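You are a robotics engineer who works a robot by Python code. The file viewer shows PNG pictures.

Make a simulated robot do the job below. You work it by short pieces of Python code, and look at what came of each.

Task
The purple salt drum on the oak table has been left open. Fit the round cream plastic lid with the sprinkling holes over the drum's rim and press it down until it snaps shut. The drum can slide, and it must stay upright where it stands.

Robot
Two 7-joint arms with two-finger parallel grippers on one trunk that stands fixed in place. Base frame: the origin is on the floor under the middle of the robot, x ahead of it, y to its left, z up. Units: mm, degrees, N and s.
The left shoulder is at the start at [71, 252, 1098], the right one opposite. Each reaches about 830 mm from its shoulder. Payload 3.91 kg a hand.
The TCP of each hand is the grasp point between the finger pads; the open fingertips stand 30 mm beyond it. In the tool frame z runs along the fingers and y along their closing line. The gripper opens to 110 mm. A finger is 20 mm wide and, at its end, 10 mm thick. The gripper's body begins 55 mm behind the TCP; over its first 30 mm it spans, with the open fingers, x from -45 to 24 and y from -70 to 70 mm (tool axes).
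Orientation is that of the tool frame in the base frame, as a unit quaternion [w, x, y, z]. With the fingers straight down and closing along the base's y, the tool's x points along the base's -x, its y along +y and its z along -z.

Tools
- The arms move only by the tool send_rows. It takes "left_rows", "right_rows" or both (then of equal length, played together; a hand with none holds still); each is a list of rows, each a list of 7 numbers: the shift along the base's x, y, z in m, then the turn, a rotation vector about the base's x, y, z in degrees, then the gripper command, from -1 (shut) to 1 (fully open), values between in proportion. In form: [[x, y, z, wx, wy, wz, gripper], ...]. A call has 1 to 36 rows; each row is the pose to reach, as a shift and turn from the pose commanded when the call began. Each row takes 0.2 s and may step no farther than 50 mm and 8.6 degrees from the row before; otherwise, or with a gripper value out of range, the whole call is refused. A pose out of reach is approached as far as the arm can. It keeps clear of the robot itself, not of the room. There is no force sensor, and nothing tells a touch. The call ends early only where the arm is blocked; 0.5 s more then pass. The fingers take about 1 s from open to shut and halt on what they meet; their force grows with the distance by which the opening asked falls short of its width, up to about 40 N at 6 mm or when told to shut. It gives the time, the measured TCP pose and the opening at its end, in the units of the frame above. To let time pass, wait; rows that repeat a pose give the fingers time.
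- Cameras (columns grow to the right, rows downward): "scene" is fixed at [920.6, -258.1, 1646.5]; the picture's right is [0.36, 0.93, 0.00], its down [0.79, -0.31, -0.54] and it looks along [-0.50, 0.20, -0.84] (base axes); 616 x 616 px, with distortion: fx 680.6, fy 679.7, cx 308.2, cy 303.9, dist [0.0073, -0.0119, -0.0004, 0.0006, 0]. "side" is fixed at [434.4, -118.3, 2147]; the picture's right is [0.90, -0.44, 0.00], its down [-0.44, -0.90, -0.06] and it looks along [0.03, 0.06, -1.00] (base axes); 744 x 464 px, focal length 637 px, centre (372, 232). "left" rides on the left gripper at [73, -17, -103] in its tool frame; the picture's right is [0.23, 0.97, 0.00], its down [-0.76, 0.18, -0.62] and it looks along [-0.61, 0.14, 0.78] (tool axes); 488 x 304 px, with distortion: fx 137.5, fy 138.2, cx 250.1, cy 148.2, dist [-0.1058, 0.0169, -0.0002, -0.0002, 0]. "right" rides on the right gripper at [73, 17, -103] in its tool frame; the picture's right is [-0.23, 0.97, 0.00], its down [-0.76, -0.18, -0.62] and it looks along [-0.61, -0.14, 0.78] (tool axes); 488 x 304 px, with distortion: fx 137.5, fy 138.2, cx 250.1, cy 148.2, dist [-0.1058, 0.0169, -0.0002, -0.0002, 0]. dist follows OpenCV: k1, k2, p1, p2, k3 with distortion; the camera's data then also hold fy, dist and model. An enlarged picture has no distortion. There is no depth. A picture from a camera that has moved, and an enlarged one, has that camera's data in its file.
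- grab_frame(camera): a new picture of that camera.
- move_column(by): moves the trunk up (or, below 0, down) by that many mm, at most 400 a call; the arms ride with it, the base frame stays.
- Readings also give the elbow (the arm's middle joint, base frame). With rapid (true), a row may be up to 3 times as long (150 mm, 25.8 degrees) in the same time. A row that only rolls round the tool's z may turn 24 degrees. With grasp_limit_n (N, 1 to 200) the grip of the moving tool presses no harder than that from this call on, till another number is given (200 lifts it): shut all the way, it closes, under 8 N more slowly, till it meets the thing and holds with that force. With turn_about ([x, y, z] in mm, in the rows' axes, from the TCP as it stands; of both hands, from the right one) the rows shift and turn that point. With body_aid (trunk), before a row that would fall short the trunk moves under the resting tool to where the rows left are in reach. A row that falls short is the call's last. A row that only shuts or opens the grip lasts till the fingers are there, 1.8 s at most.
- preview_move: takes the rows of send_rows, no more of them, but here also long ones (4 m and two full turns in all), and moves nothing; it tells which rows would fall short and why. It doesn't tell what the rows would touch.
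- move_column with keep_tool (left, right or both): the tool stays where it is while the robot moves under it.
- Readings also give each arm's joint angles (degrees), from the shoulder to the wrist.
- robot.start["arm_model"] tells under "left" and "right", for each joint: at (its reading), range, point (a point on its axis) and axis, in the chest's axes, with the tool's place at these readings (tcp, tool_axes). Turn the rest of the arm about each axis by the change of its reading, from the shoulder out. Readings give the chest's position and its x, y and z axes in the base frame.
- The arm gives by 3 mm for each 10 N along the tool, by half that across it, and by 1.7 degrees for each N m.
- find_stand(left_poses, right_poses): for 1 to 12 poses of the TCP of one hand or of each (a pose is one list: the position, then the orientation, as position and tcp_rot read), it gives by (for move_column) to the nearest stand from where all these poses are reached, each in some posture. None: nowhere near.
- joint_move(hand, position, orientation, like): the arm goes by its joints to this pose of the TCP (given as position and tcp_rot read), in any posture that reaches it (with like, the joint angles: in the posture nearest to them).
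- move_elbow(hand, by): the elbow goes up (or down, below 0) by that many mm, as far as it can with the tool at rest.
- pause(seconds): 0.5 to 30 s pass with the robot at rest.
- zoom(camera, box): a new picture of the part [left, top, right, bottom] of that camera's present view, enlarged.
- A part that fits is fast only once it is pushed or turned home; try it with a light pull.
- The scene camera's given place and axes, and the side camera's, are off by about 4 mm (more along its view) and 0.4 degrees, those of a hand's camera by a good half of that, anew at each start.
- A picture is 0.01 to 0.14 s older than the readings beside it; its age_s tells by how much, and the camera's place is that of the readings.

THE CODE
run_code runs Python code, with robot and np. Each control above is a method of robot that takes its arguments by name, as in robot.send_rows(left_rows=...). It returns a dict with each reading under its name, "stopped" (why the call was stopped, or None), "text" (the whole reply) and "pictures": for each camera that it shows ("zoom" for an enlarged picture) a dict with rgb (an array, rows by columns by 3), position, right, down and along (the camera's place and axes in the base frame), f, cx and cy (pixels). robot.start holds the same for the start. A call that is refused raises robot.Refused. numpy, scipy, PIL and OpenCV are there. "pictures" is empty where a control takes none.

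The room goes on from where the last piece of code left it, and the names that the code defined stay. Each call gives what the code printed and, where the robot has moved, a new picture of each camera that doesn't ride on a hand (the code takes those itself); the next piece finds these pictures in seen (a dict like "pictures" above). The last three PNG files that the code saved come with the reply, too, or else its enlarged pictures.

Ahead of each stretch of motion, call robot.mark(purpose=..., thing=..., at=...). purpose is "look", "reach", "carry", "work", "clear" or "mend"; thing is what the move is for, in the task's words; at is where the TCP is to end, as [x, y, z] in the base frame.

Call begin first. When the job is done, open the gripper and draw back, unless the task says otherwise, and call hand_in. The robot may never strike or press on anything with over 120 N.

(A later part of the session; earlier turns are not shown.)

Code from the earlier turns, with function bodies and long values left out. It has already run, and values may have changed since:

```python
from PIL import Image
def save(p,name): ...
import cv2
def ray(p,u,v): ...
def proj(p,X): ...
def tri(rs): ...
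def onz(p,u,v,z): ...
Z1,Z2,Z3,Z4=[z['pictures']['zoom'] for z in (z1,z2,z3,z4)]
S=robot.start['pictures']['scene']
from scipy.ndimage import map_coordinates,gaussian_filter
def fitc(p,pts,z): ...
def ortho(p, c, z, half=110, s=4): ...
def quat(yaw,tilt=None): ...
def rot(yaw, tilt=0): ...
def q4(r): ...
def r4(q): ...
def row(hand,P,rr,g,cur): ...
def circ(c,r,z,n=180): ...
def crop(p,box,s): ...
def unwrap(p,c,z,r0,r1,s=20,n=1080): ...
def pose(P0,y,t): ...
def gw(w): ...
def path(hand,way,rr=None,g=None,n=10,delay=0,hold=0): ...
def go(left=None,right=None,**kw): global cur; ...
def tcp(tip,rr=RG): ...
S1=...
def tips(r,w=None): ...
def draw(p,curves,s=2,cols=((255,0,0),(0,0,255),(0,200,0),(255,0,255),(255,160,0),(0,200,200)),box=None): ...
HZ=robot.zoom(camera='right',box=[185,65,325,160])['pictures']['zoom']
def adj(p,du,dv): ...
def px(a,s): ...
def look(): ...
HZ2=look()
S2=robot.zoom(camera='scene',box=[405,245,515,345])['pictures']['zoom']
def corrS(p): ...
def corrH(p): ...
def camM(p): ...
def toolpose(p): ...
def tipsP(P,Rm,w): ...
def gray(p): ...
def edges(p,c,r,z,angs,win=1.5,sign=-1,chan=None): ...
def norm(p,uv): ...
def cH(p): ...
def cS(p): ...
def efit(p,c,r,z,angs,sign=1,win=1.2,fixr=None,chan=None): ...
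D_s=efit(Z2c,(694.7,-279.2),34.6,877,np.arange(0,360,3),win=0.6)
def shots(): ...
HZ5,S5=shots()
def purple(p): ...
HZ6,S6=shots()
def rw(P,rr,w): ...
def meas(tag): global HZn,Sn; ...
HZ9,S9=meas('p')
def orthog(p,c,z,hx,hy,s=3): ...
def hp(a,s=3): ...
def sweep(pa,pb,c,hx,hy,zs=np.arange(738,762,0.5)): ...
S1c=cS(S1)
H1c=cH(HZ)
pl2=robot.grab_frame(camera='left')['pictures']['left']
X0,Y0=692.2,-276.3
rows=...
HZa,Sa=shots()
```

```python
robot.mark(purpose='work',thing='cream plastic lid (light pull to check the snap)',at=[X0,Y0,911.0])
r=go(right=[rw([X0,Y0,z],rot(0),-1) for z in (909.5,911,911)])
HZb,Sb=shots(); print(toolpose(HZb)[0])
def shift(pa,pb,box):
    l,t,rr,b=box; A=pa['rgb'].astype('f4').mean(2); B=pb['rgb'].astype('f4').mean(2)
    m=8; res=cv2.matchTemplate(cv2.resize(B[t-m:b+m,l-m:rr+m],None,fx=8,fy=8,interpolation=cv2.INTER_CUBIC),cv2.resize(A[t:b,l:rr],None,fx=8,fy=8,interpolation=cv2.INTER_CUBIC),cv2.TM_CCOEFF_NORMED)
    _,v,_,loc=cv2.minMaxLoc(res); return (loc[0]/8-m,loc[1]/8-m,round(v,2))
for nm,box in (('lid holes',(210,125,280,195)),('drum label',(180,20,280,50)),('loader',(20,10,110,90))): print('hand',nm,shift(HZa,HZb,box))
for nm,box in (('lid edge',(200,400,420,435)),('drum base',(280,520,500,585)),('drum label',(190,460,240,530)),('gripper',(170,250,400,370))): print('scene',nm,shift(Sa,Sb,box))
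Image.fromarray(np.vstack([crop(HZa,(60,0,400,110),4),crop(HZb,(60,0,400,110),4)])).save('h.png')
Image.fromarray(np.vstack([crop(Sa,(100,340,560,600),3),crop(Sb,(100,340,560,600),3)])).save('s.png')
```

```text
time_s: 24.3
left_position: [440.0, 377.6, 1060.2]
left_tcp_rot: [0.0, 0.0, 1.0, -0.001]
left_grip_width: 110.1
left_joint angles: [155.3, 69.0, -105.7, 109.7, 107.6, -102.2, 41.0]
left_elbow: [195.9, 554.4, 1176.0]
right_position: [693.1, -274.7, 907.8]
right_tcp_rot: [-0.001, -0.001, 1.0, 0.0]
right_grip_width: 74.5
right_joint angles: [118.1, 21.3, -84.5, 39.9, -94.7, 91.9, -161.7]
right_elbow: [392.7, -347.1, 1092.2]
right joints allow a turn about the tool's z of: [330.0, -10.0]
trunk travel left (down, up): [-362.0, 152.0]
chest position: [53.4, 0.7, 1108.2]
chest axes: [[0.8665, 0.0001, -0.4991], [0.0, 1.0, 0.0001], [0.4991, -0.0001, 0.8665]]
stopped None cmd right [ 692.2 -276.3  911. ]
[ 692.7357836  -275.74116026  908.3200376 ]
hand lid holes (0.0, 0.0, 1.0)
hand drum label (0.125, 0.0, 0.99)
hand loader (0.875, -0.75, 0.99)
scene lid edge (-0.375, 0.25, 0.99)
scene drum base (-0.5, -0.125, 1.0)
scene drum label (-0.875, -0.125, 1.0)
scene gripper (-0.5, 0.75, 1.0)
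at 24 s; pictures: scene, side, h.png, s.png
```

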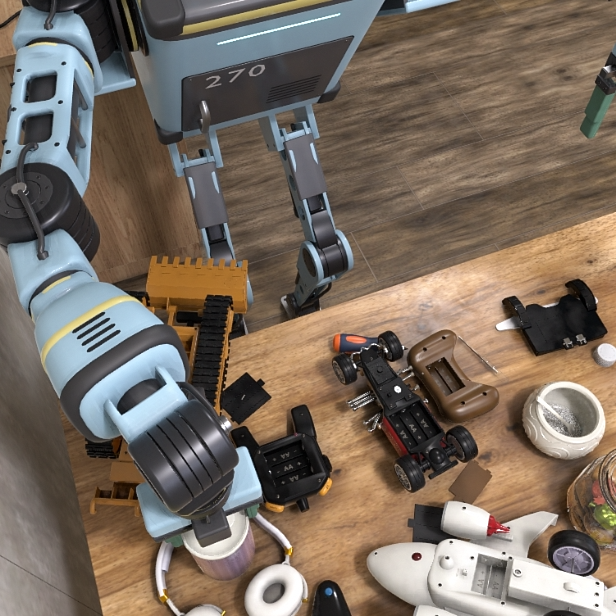

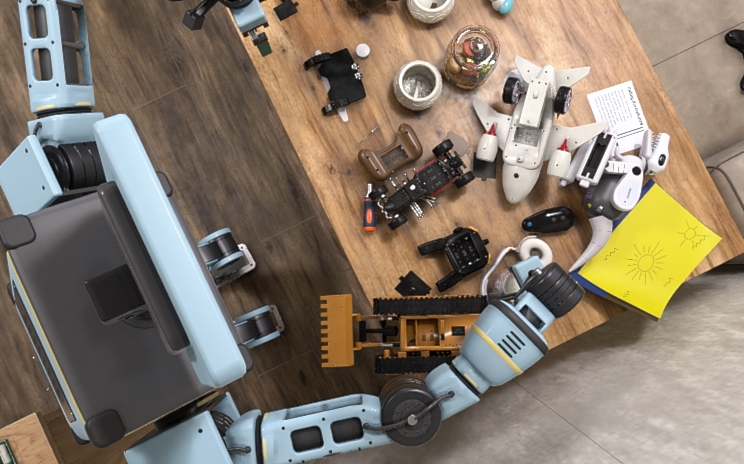

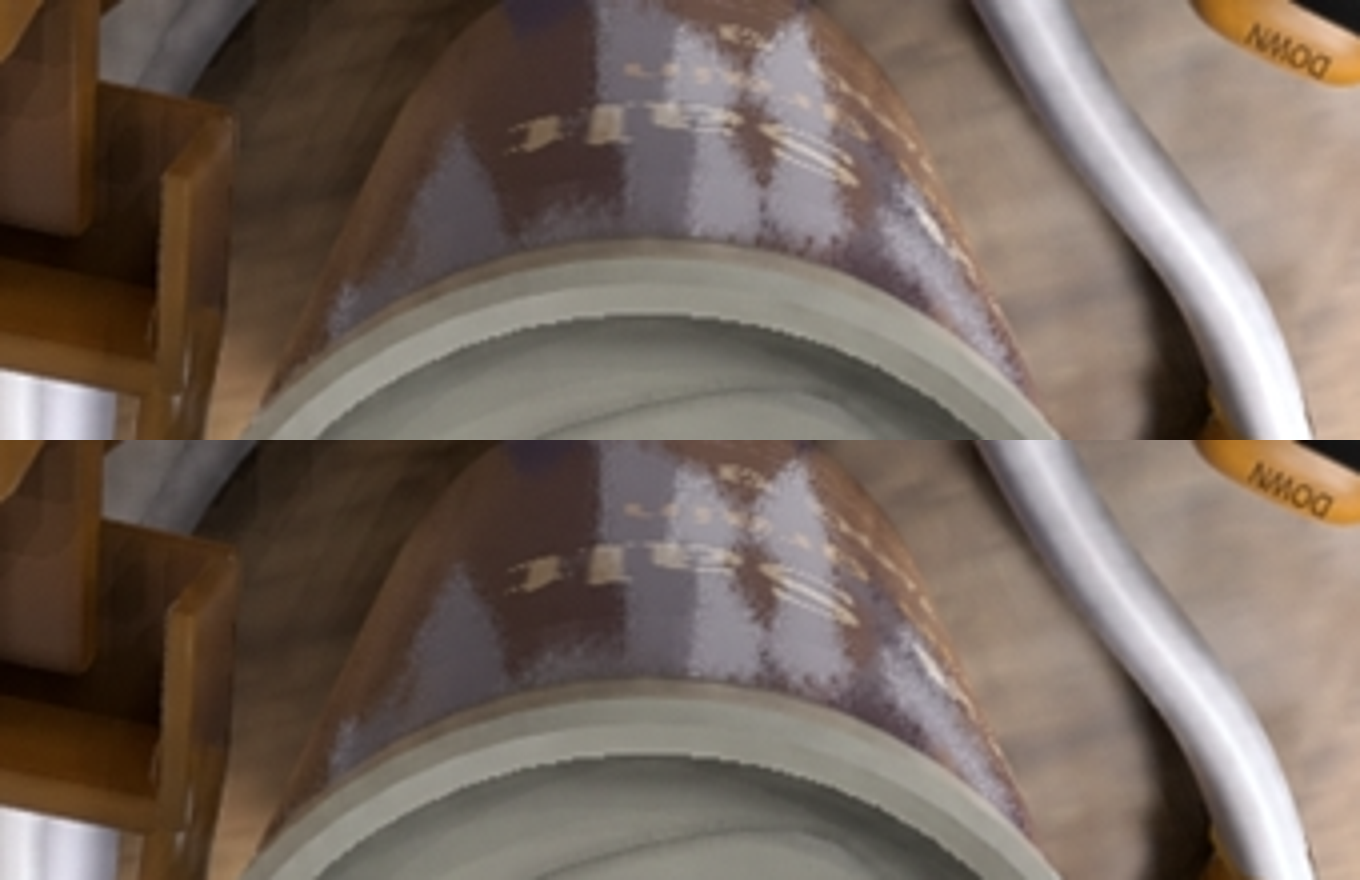

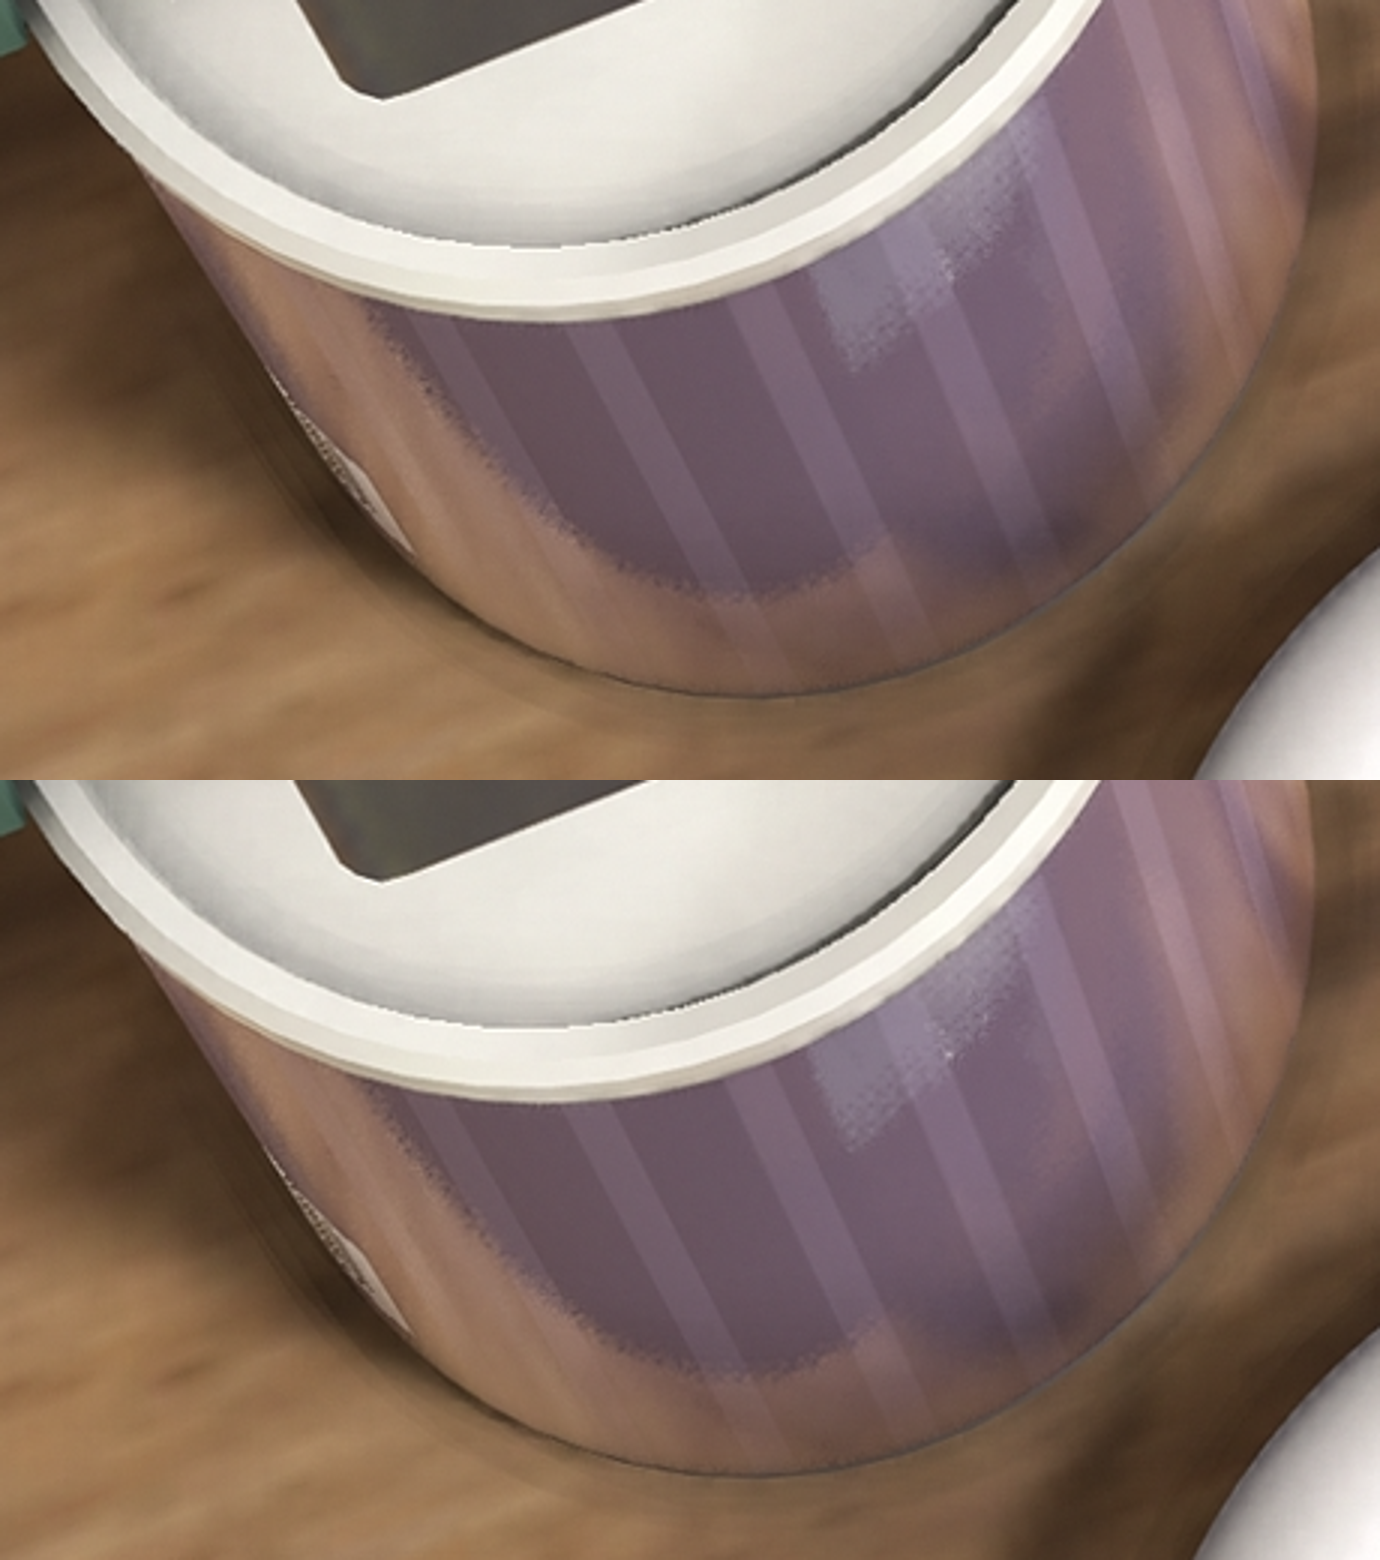

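```python
end=[620.,-265.,1020.]
robot.mark(purpose='clear',thing='salt drum with its lid',at=end)
rows=[rw([X0,Y0,908],rot(0),-1),rw([X0,Y0,908],rot(0),92)]
for P,w in (([X0,Y0,920],96),([690,Y0,945],102),([677,-274,975],108),([655,-271,998],110),([632,-267,1013],110),(end,110)):
    rows.append(rw(P,rot(0),w))
pv=robot.preview_move(right_rows=rows)['text'];print(pv)
if 'every row' in pv:
    r=go(right=rows)
    Sf=robot.zoom(camera='scene',box=[165,485,268,588])['pictures']['zoom']
    Hf=robot.zoom(camera='right',box=[200,80,310,170])['pictures']['zoom']
    print('lid scene',efit(cS(Sf),(694.8,-279.2),35.5,882.5,np.arange(-40,100,2),win=1.2,fixr=35.5)[:2],'drum at start',D_s[0])
    Image.fromarray(draw(Sf,[],2)).save('s.png'); Image.fromarray(draw(Hf,[],2)).save('h.png')
    now=robot.grab_frame(camera='scene')['pictures']['scene']
    Image.fromarray(np.hstack([S['rgb'],now['rgb']])).save('cmp.png')
```

```text
every row is in reach
time_s: 26.5
left_position: [439.6, 377.7, 1060.2]
left_tcp_rot: [0.0, 0.0, 1.0, -0.001]
left_grip_width: 110.1
left_joint angles: [155.2, 69.0, -105.7, 109.7, 107.6, -102.1, 41.0]
left_elbow: [195.9, 554.4, 1176.0]
right_position: [619.5, -264.1, 1018.4]
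right_tcp_rot: [0.001, -0.001, 1.0, 0.001]
right_grip_width: 107.4
right_joint angles: [126.2, 34.3, -80.6, 69.7, -89.6, 103.8, -144.2]
right_elbow: [365.0, -415.0, 1133.5]
right joints allow a turn about the tool's z of: [310.0, -20.0]
trunk travel left (down, up): [-362.0, 152.0]
chest position: [53.0, 0.9, 1108.2]
chest axes: [[0.8668, 0.0, -0.4987], [0.0, 1.0, 0.0], [0.4987, 0.0, 0.8668]]
stopped None cmd right [ 620. -265. 1020.]
lid scene (array([ 694.29, -278.91,   35.5 ]), 0.03) drum at start [ 694.76 -279.22   34.46]
at 27 s; pictures: scene, side, s.png, h.png, cmp.png
```

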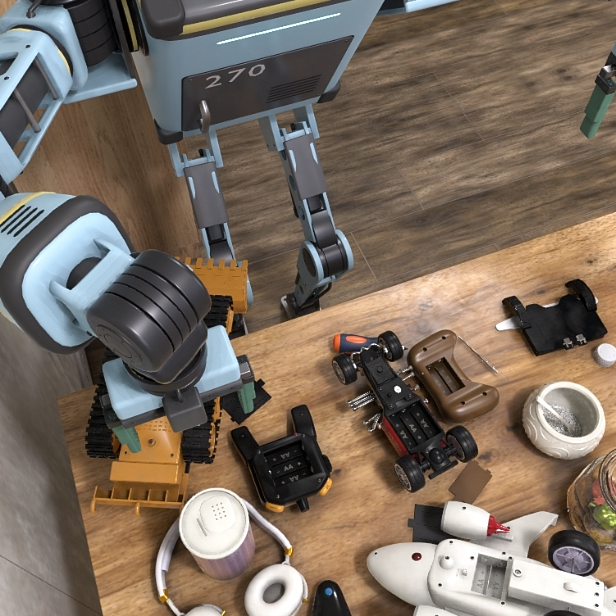

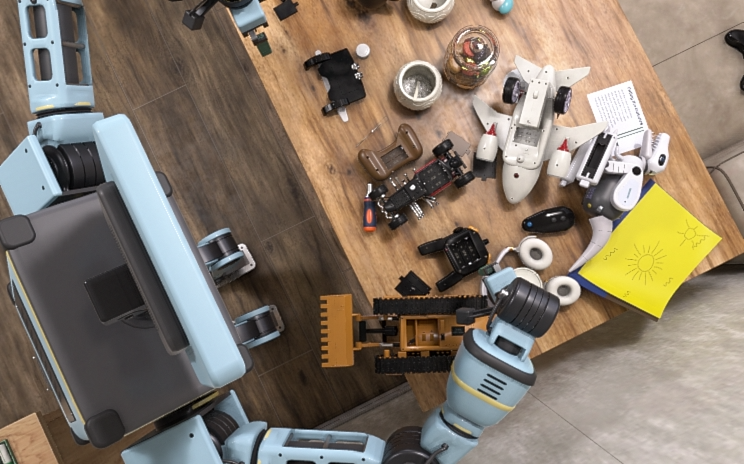

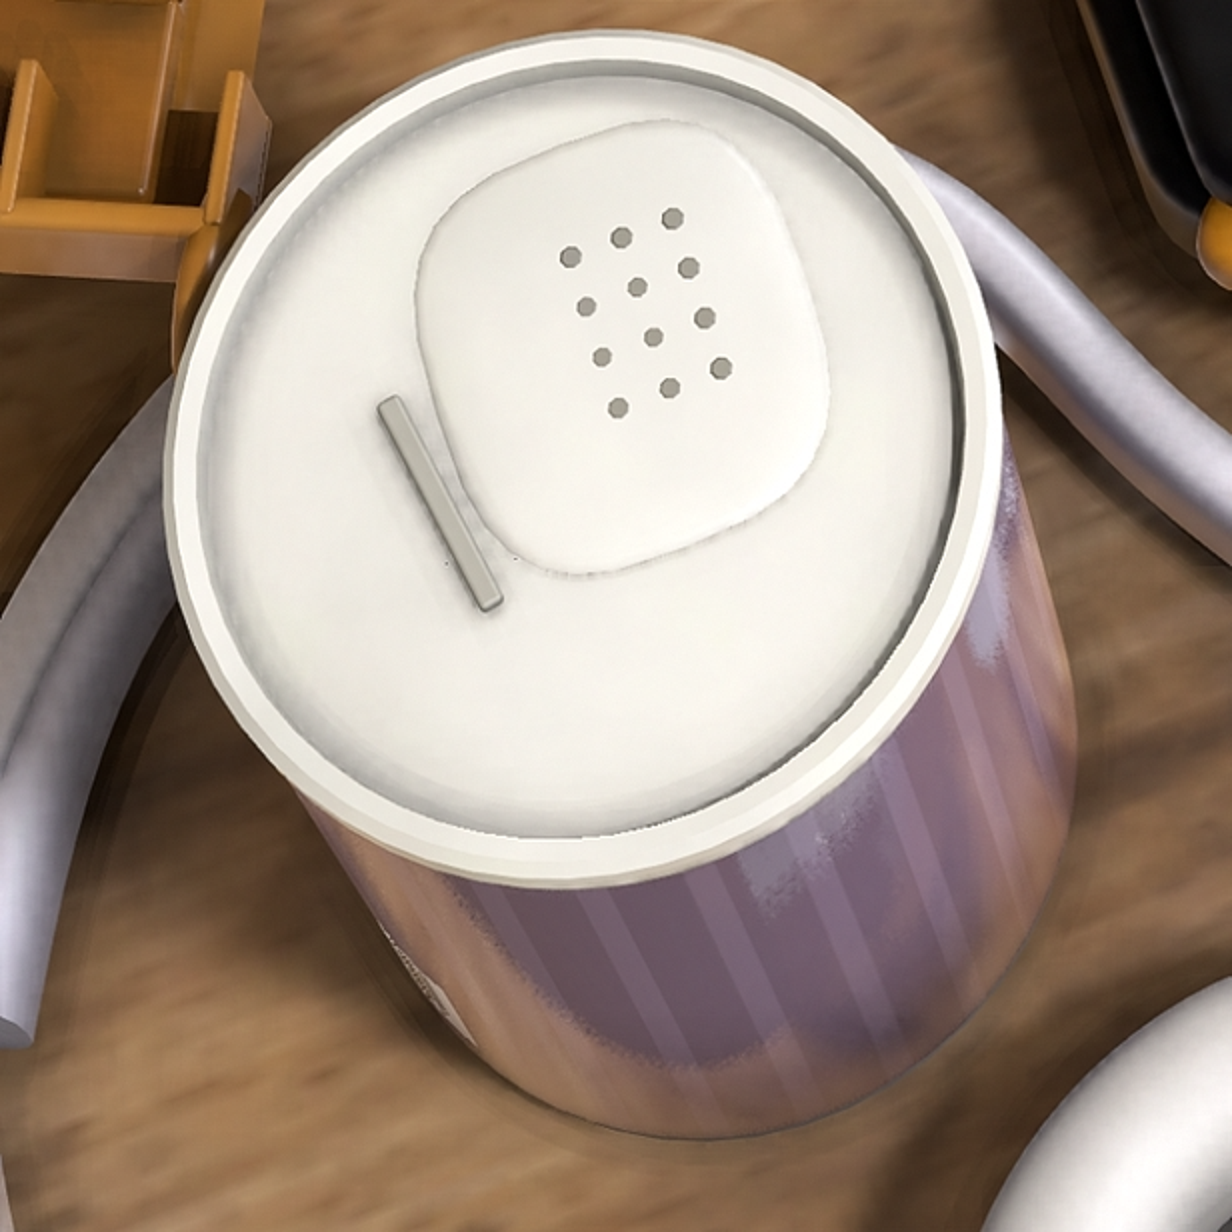

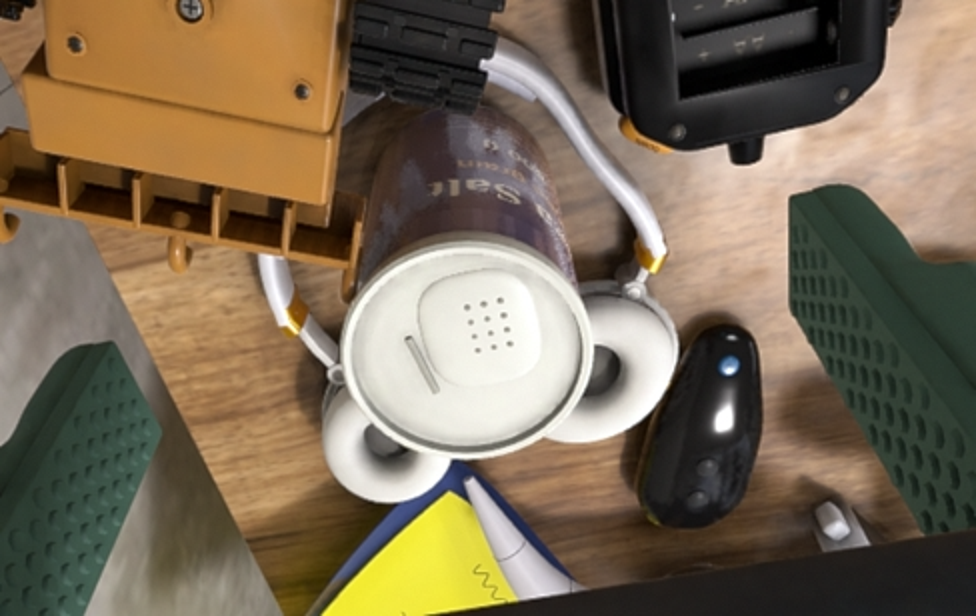

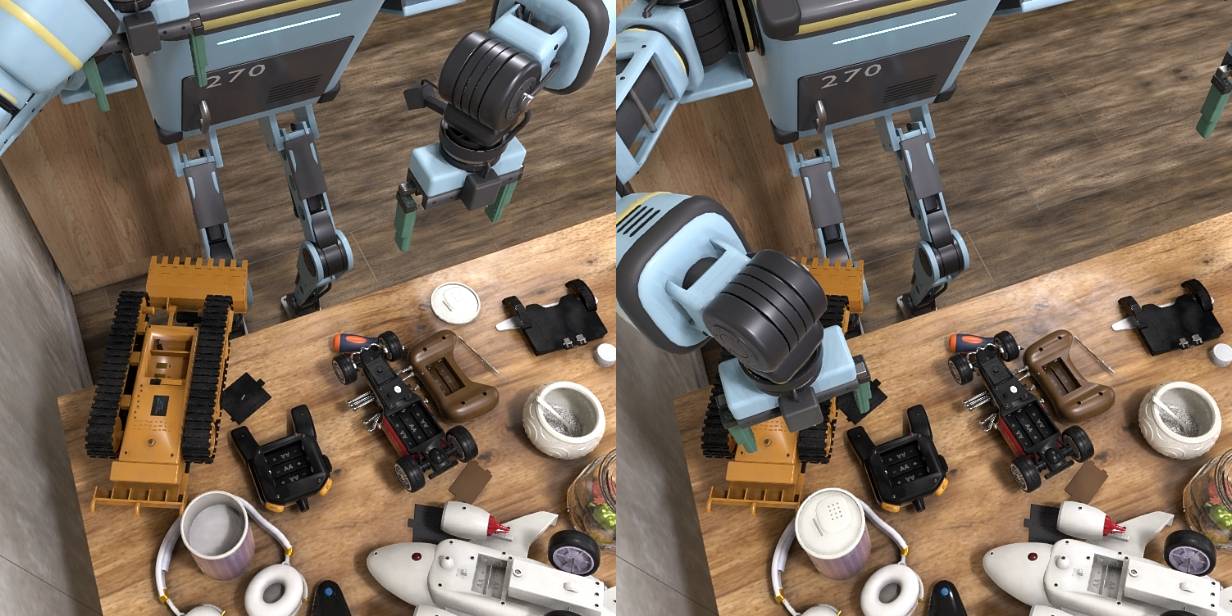

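```python
for nm,box in (('lid edge',(200,400,420,435)),('drum base',(280,520,500,585)),('drum label',(190,460,240,530)),('headphone',(520,500,600,600)),('band',(20,380,50,520))): print(nm,shift(S9,Sf,box))
Image.fromarray(np.vstack([crop(S9,(150,360,460,460),4),crop(Sf,(150,357,460,457),4)])).save('v.png')
```

```text
lid edge (0.75, -3.0, 0.96)
drum base (0.875, -2.75, 0.99)
drum label (1.0, -2.25, 0.99)
headphone (0.0, 0.0, 1.0)
band (0.125, -0.375, 1.0)
at 27 s; pictures: v.png
```

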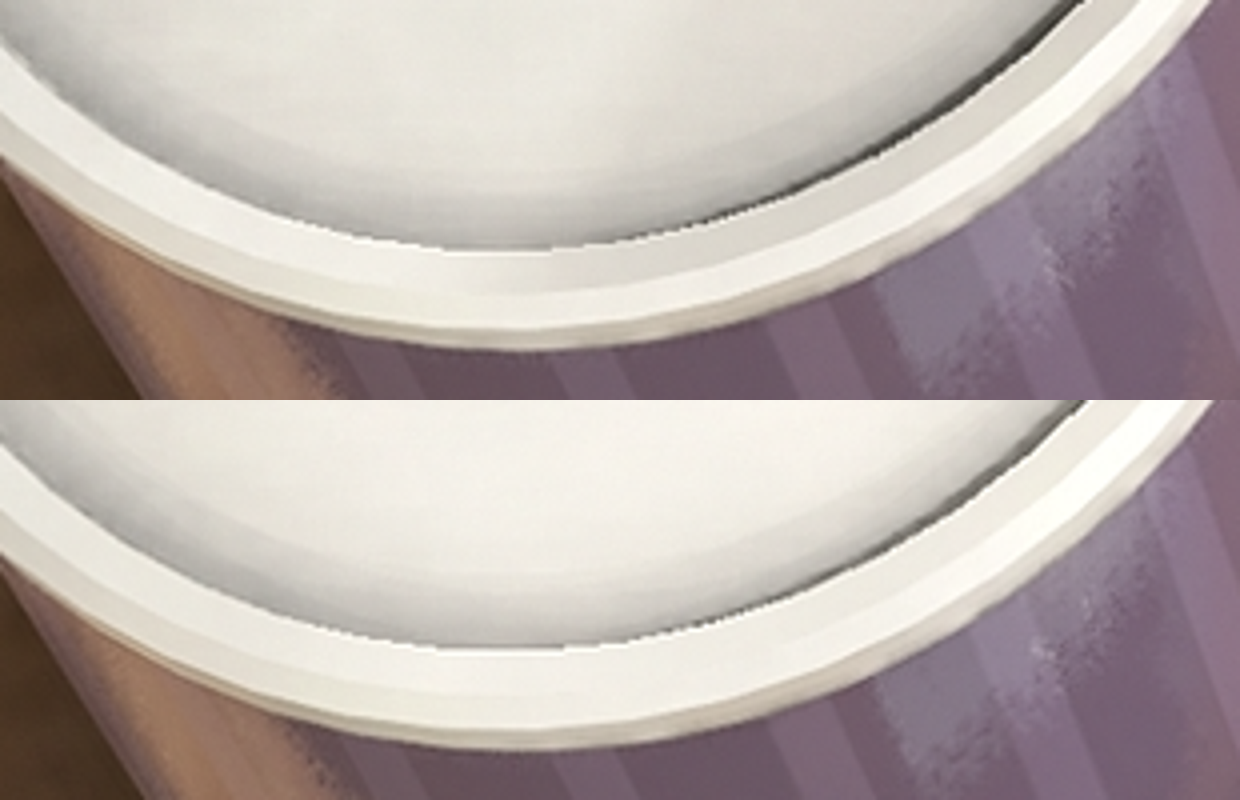

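Request:
hand_in()

```text
Handed in.
```

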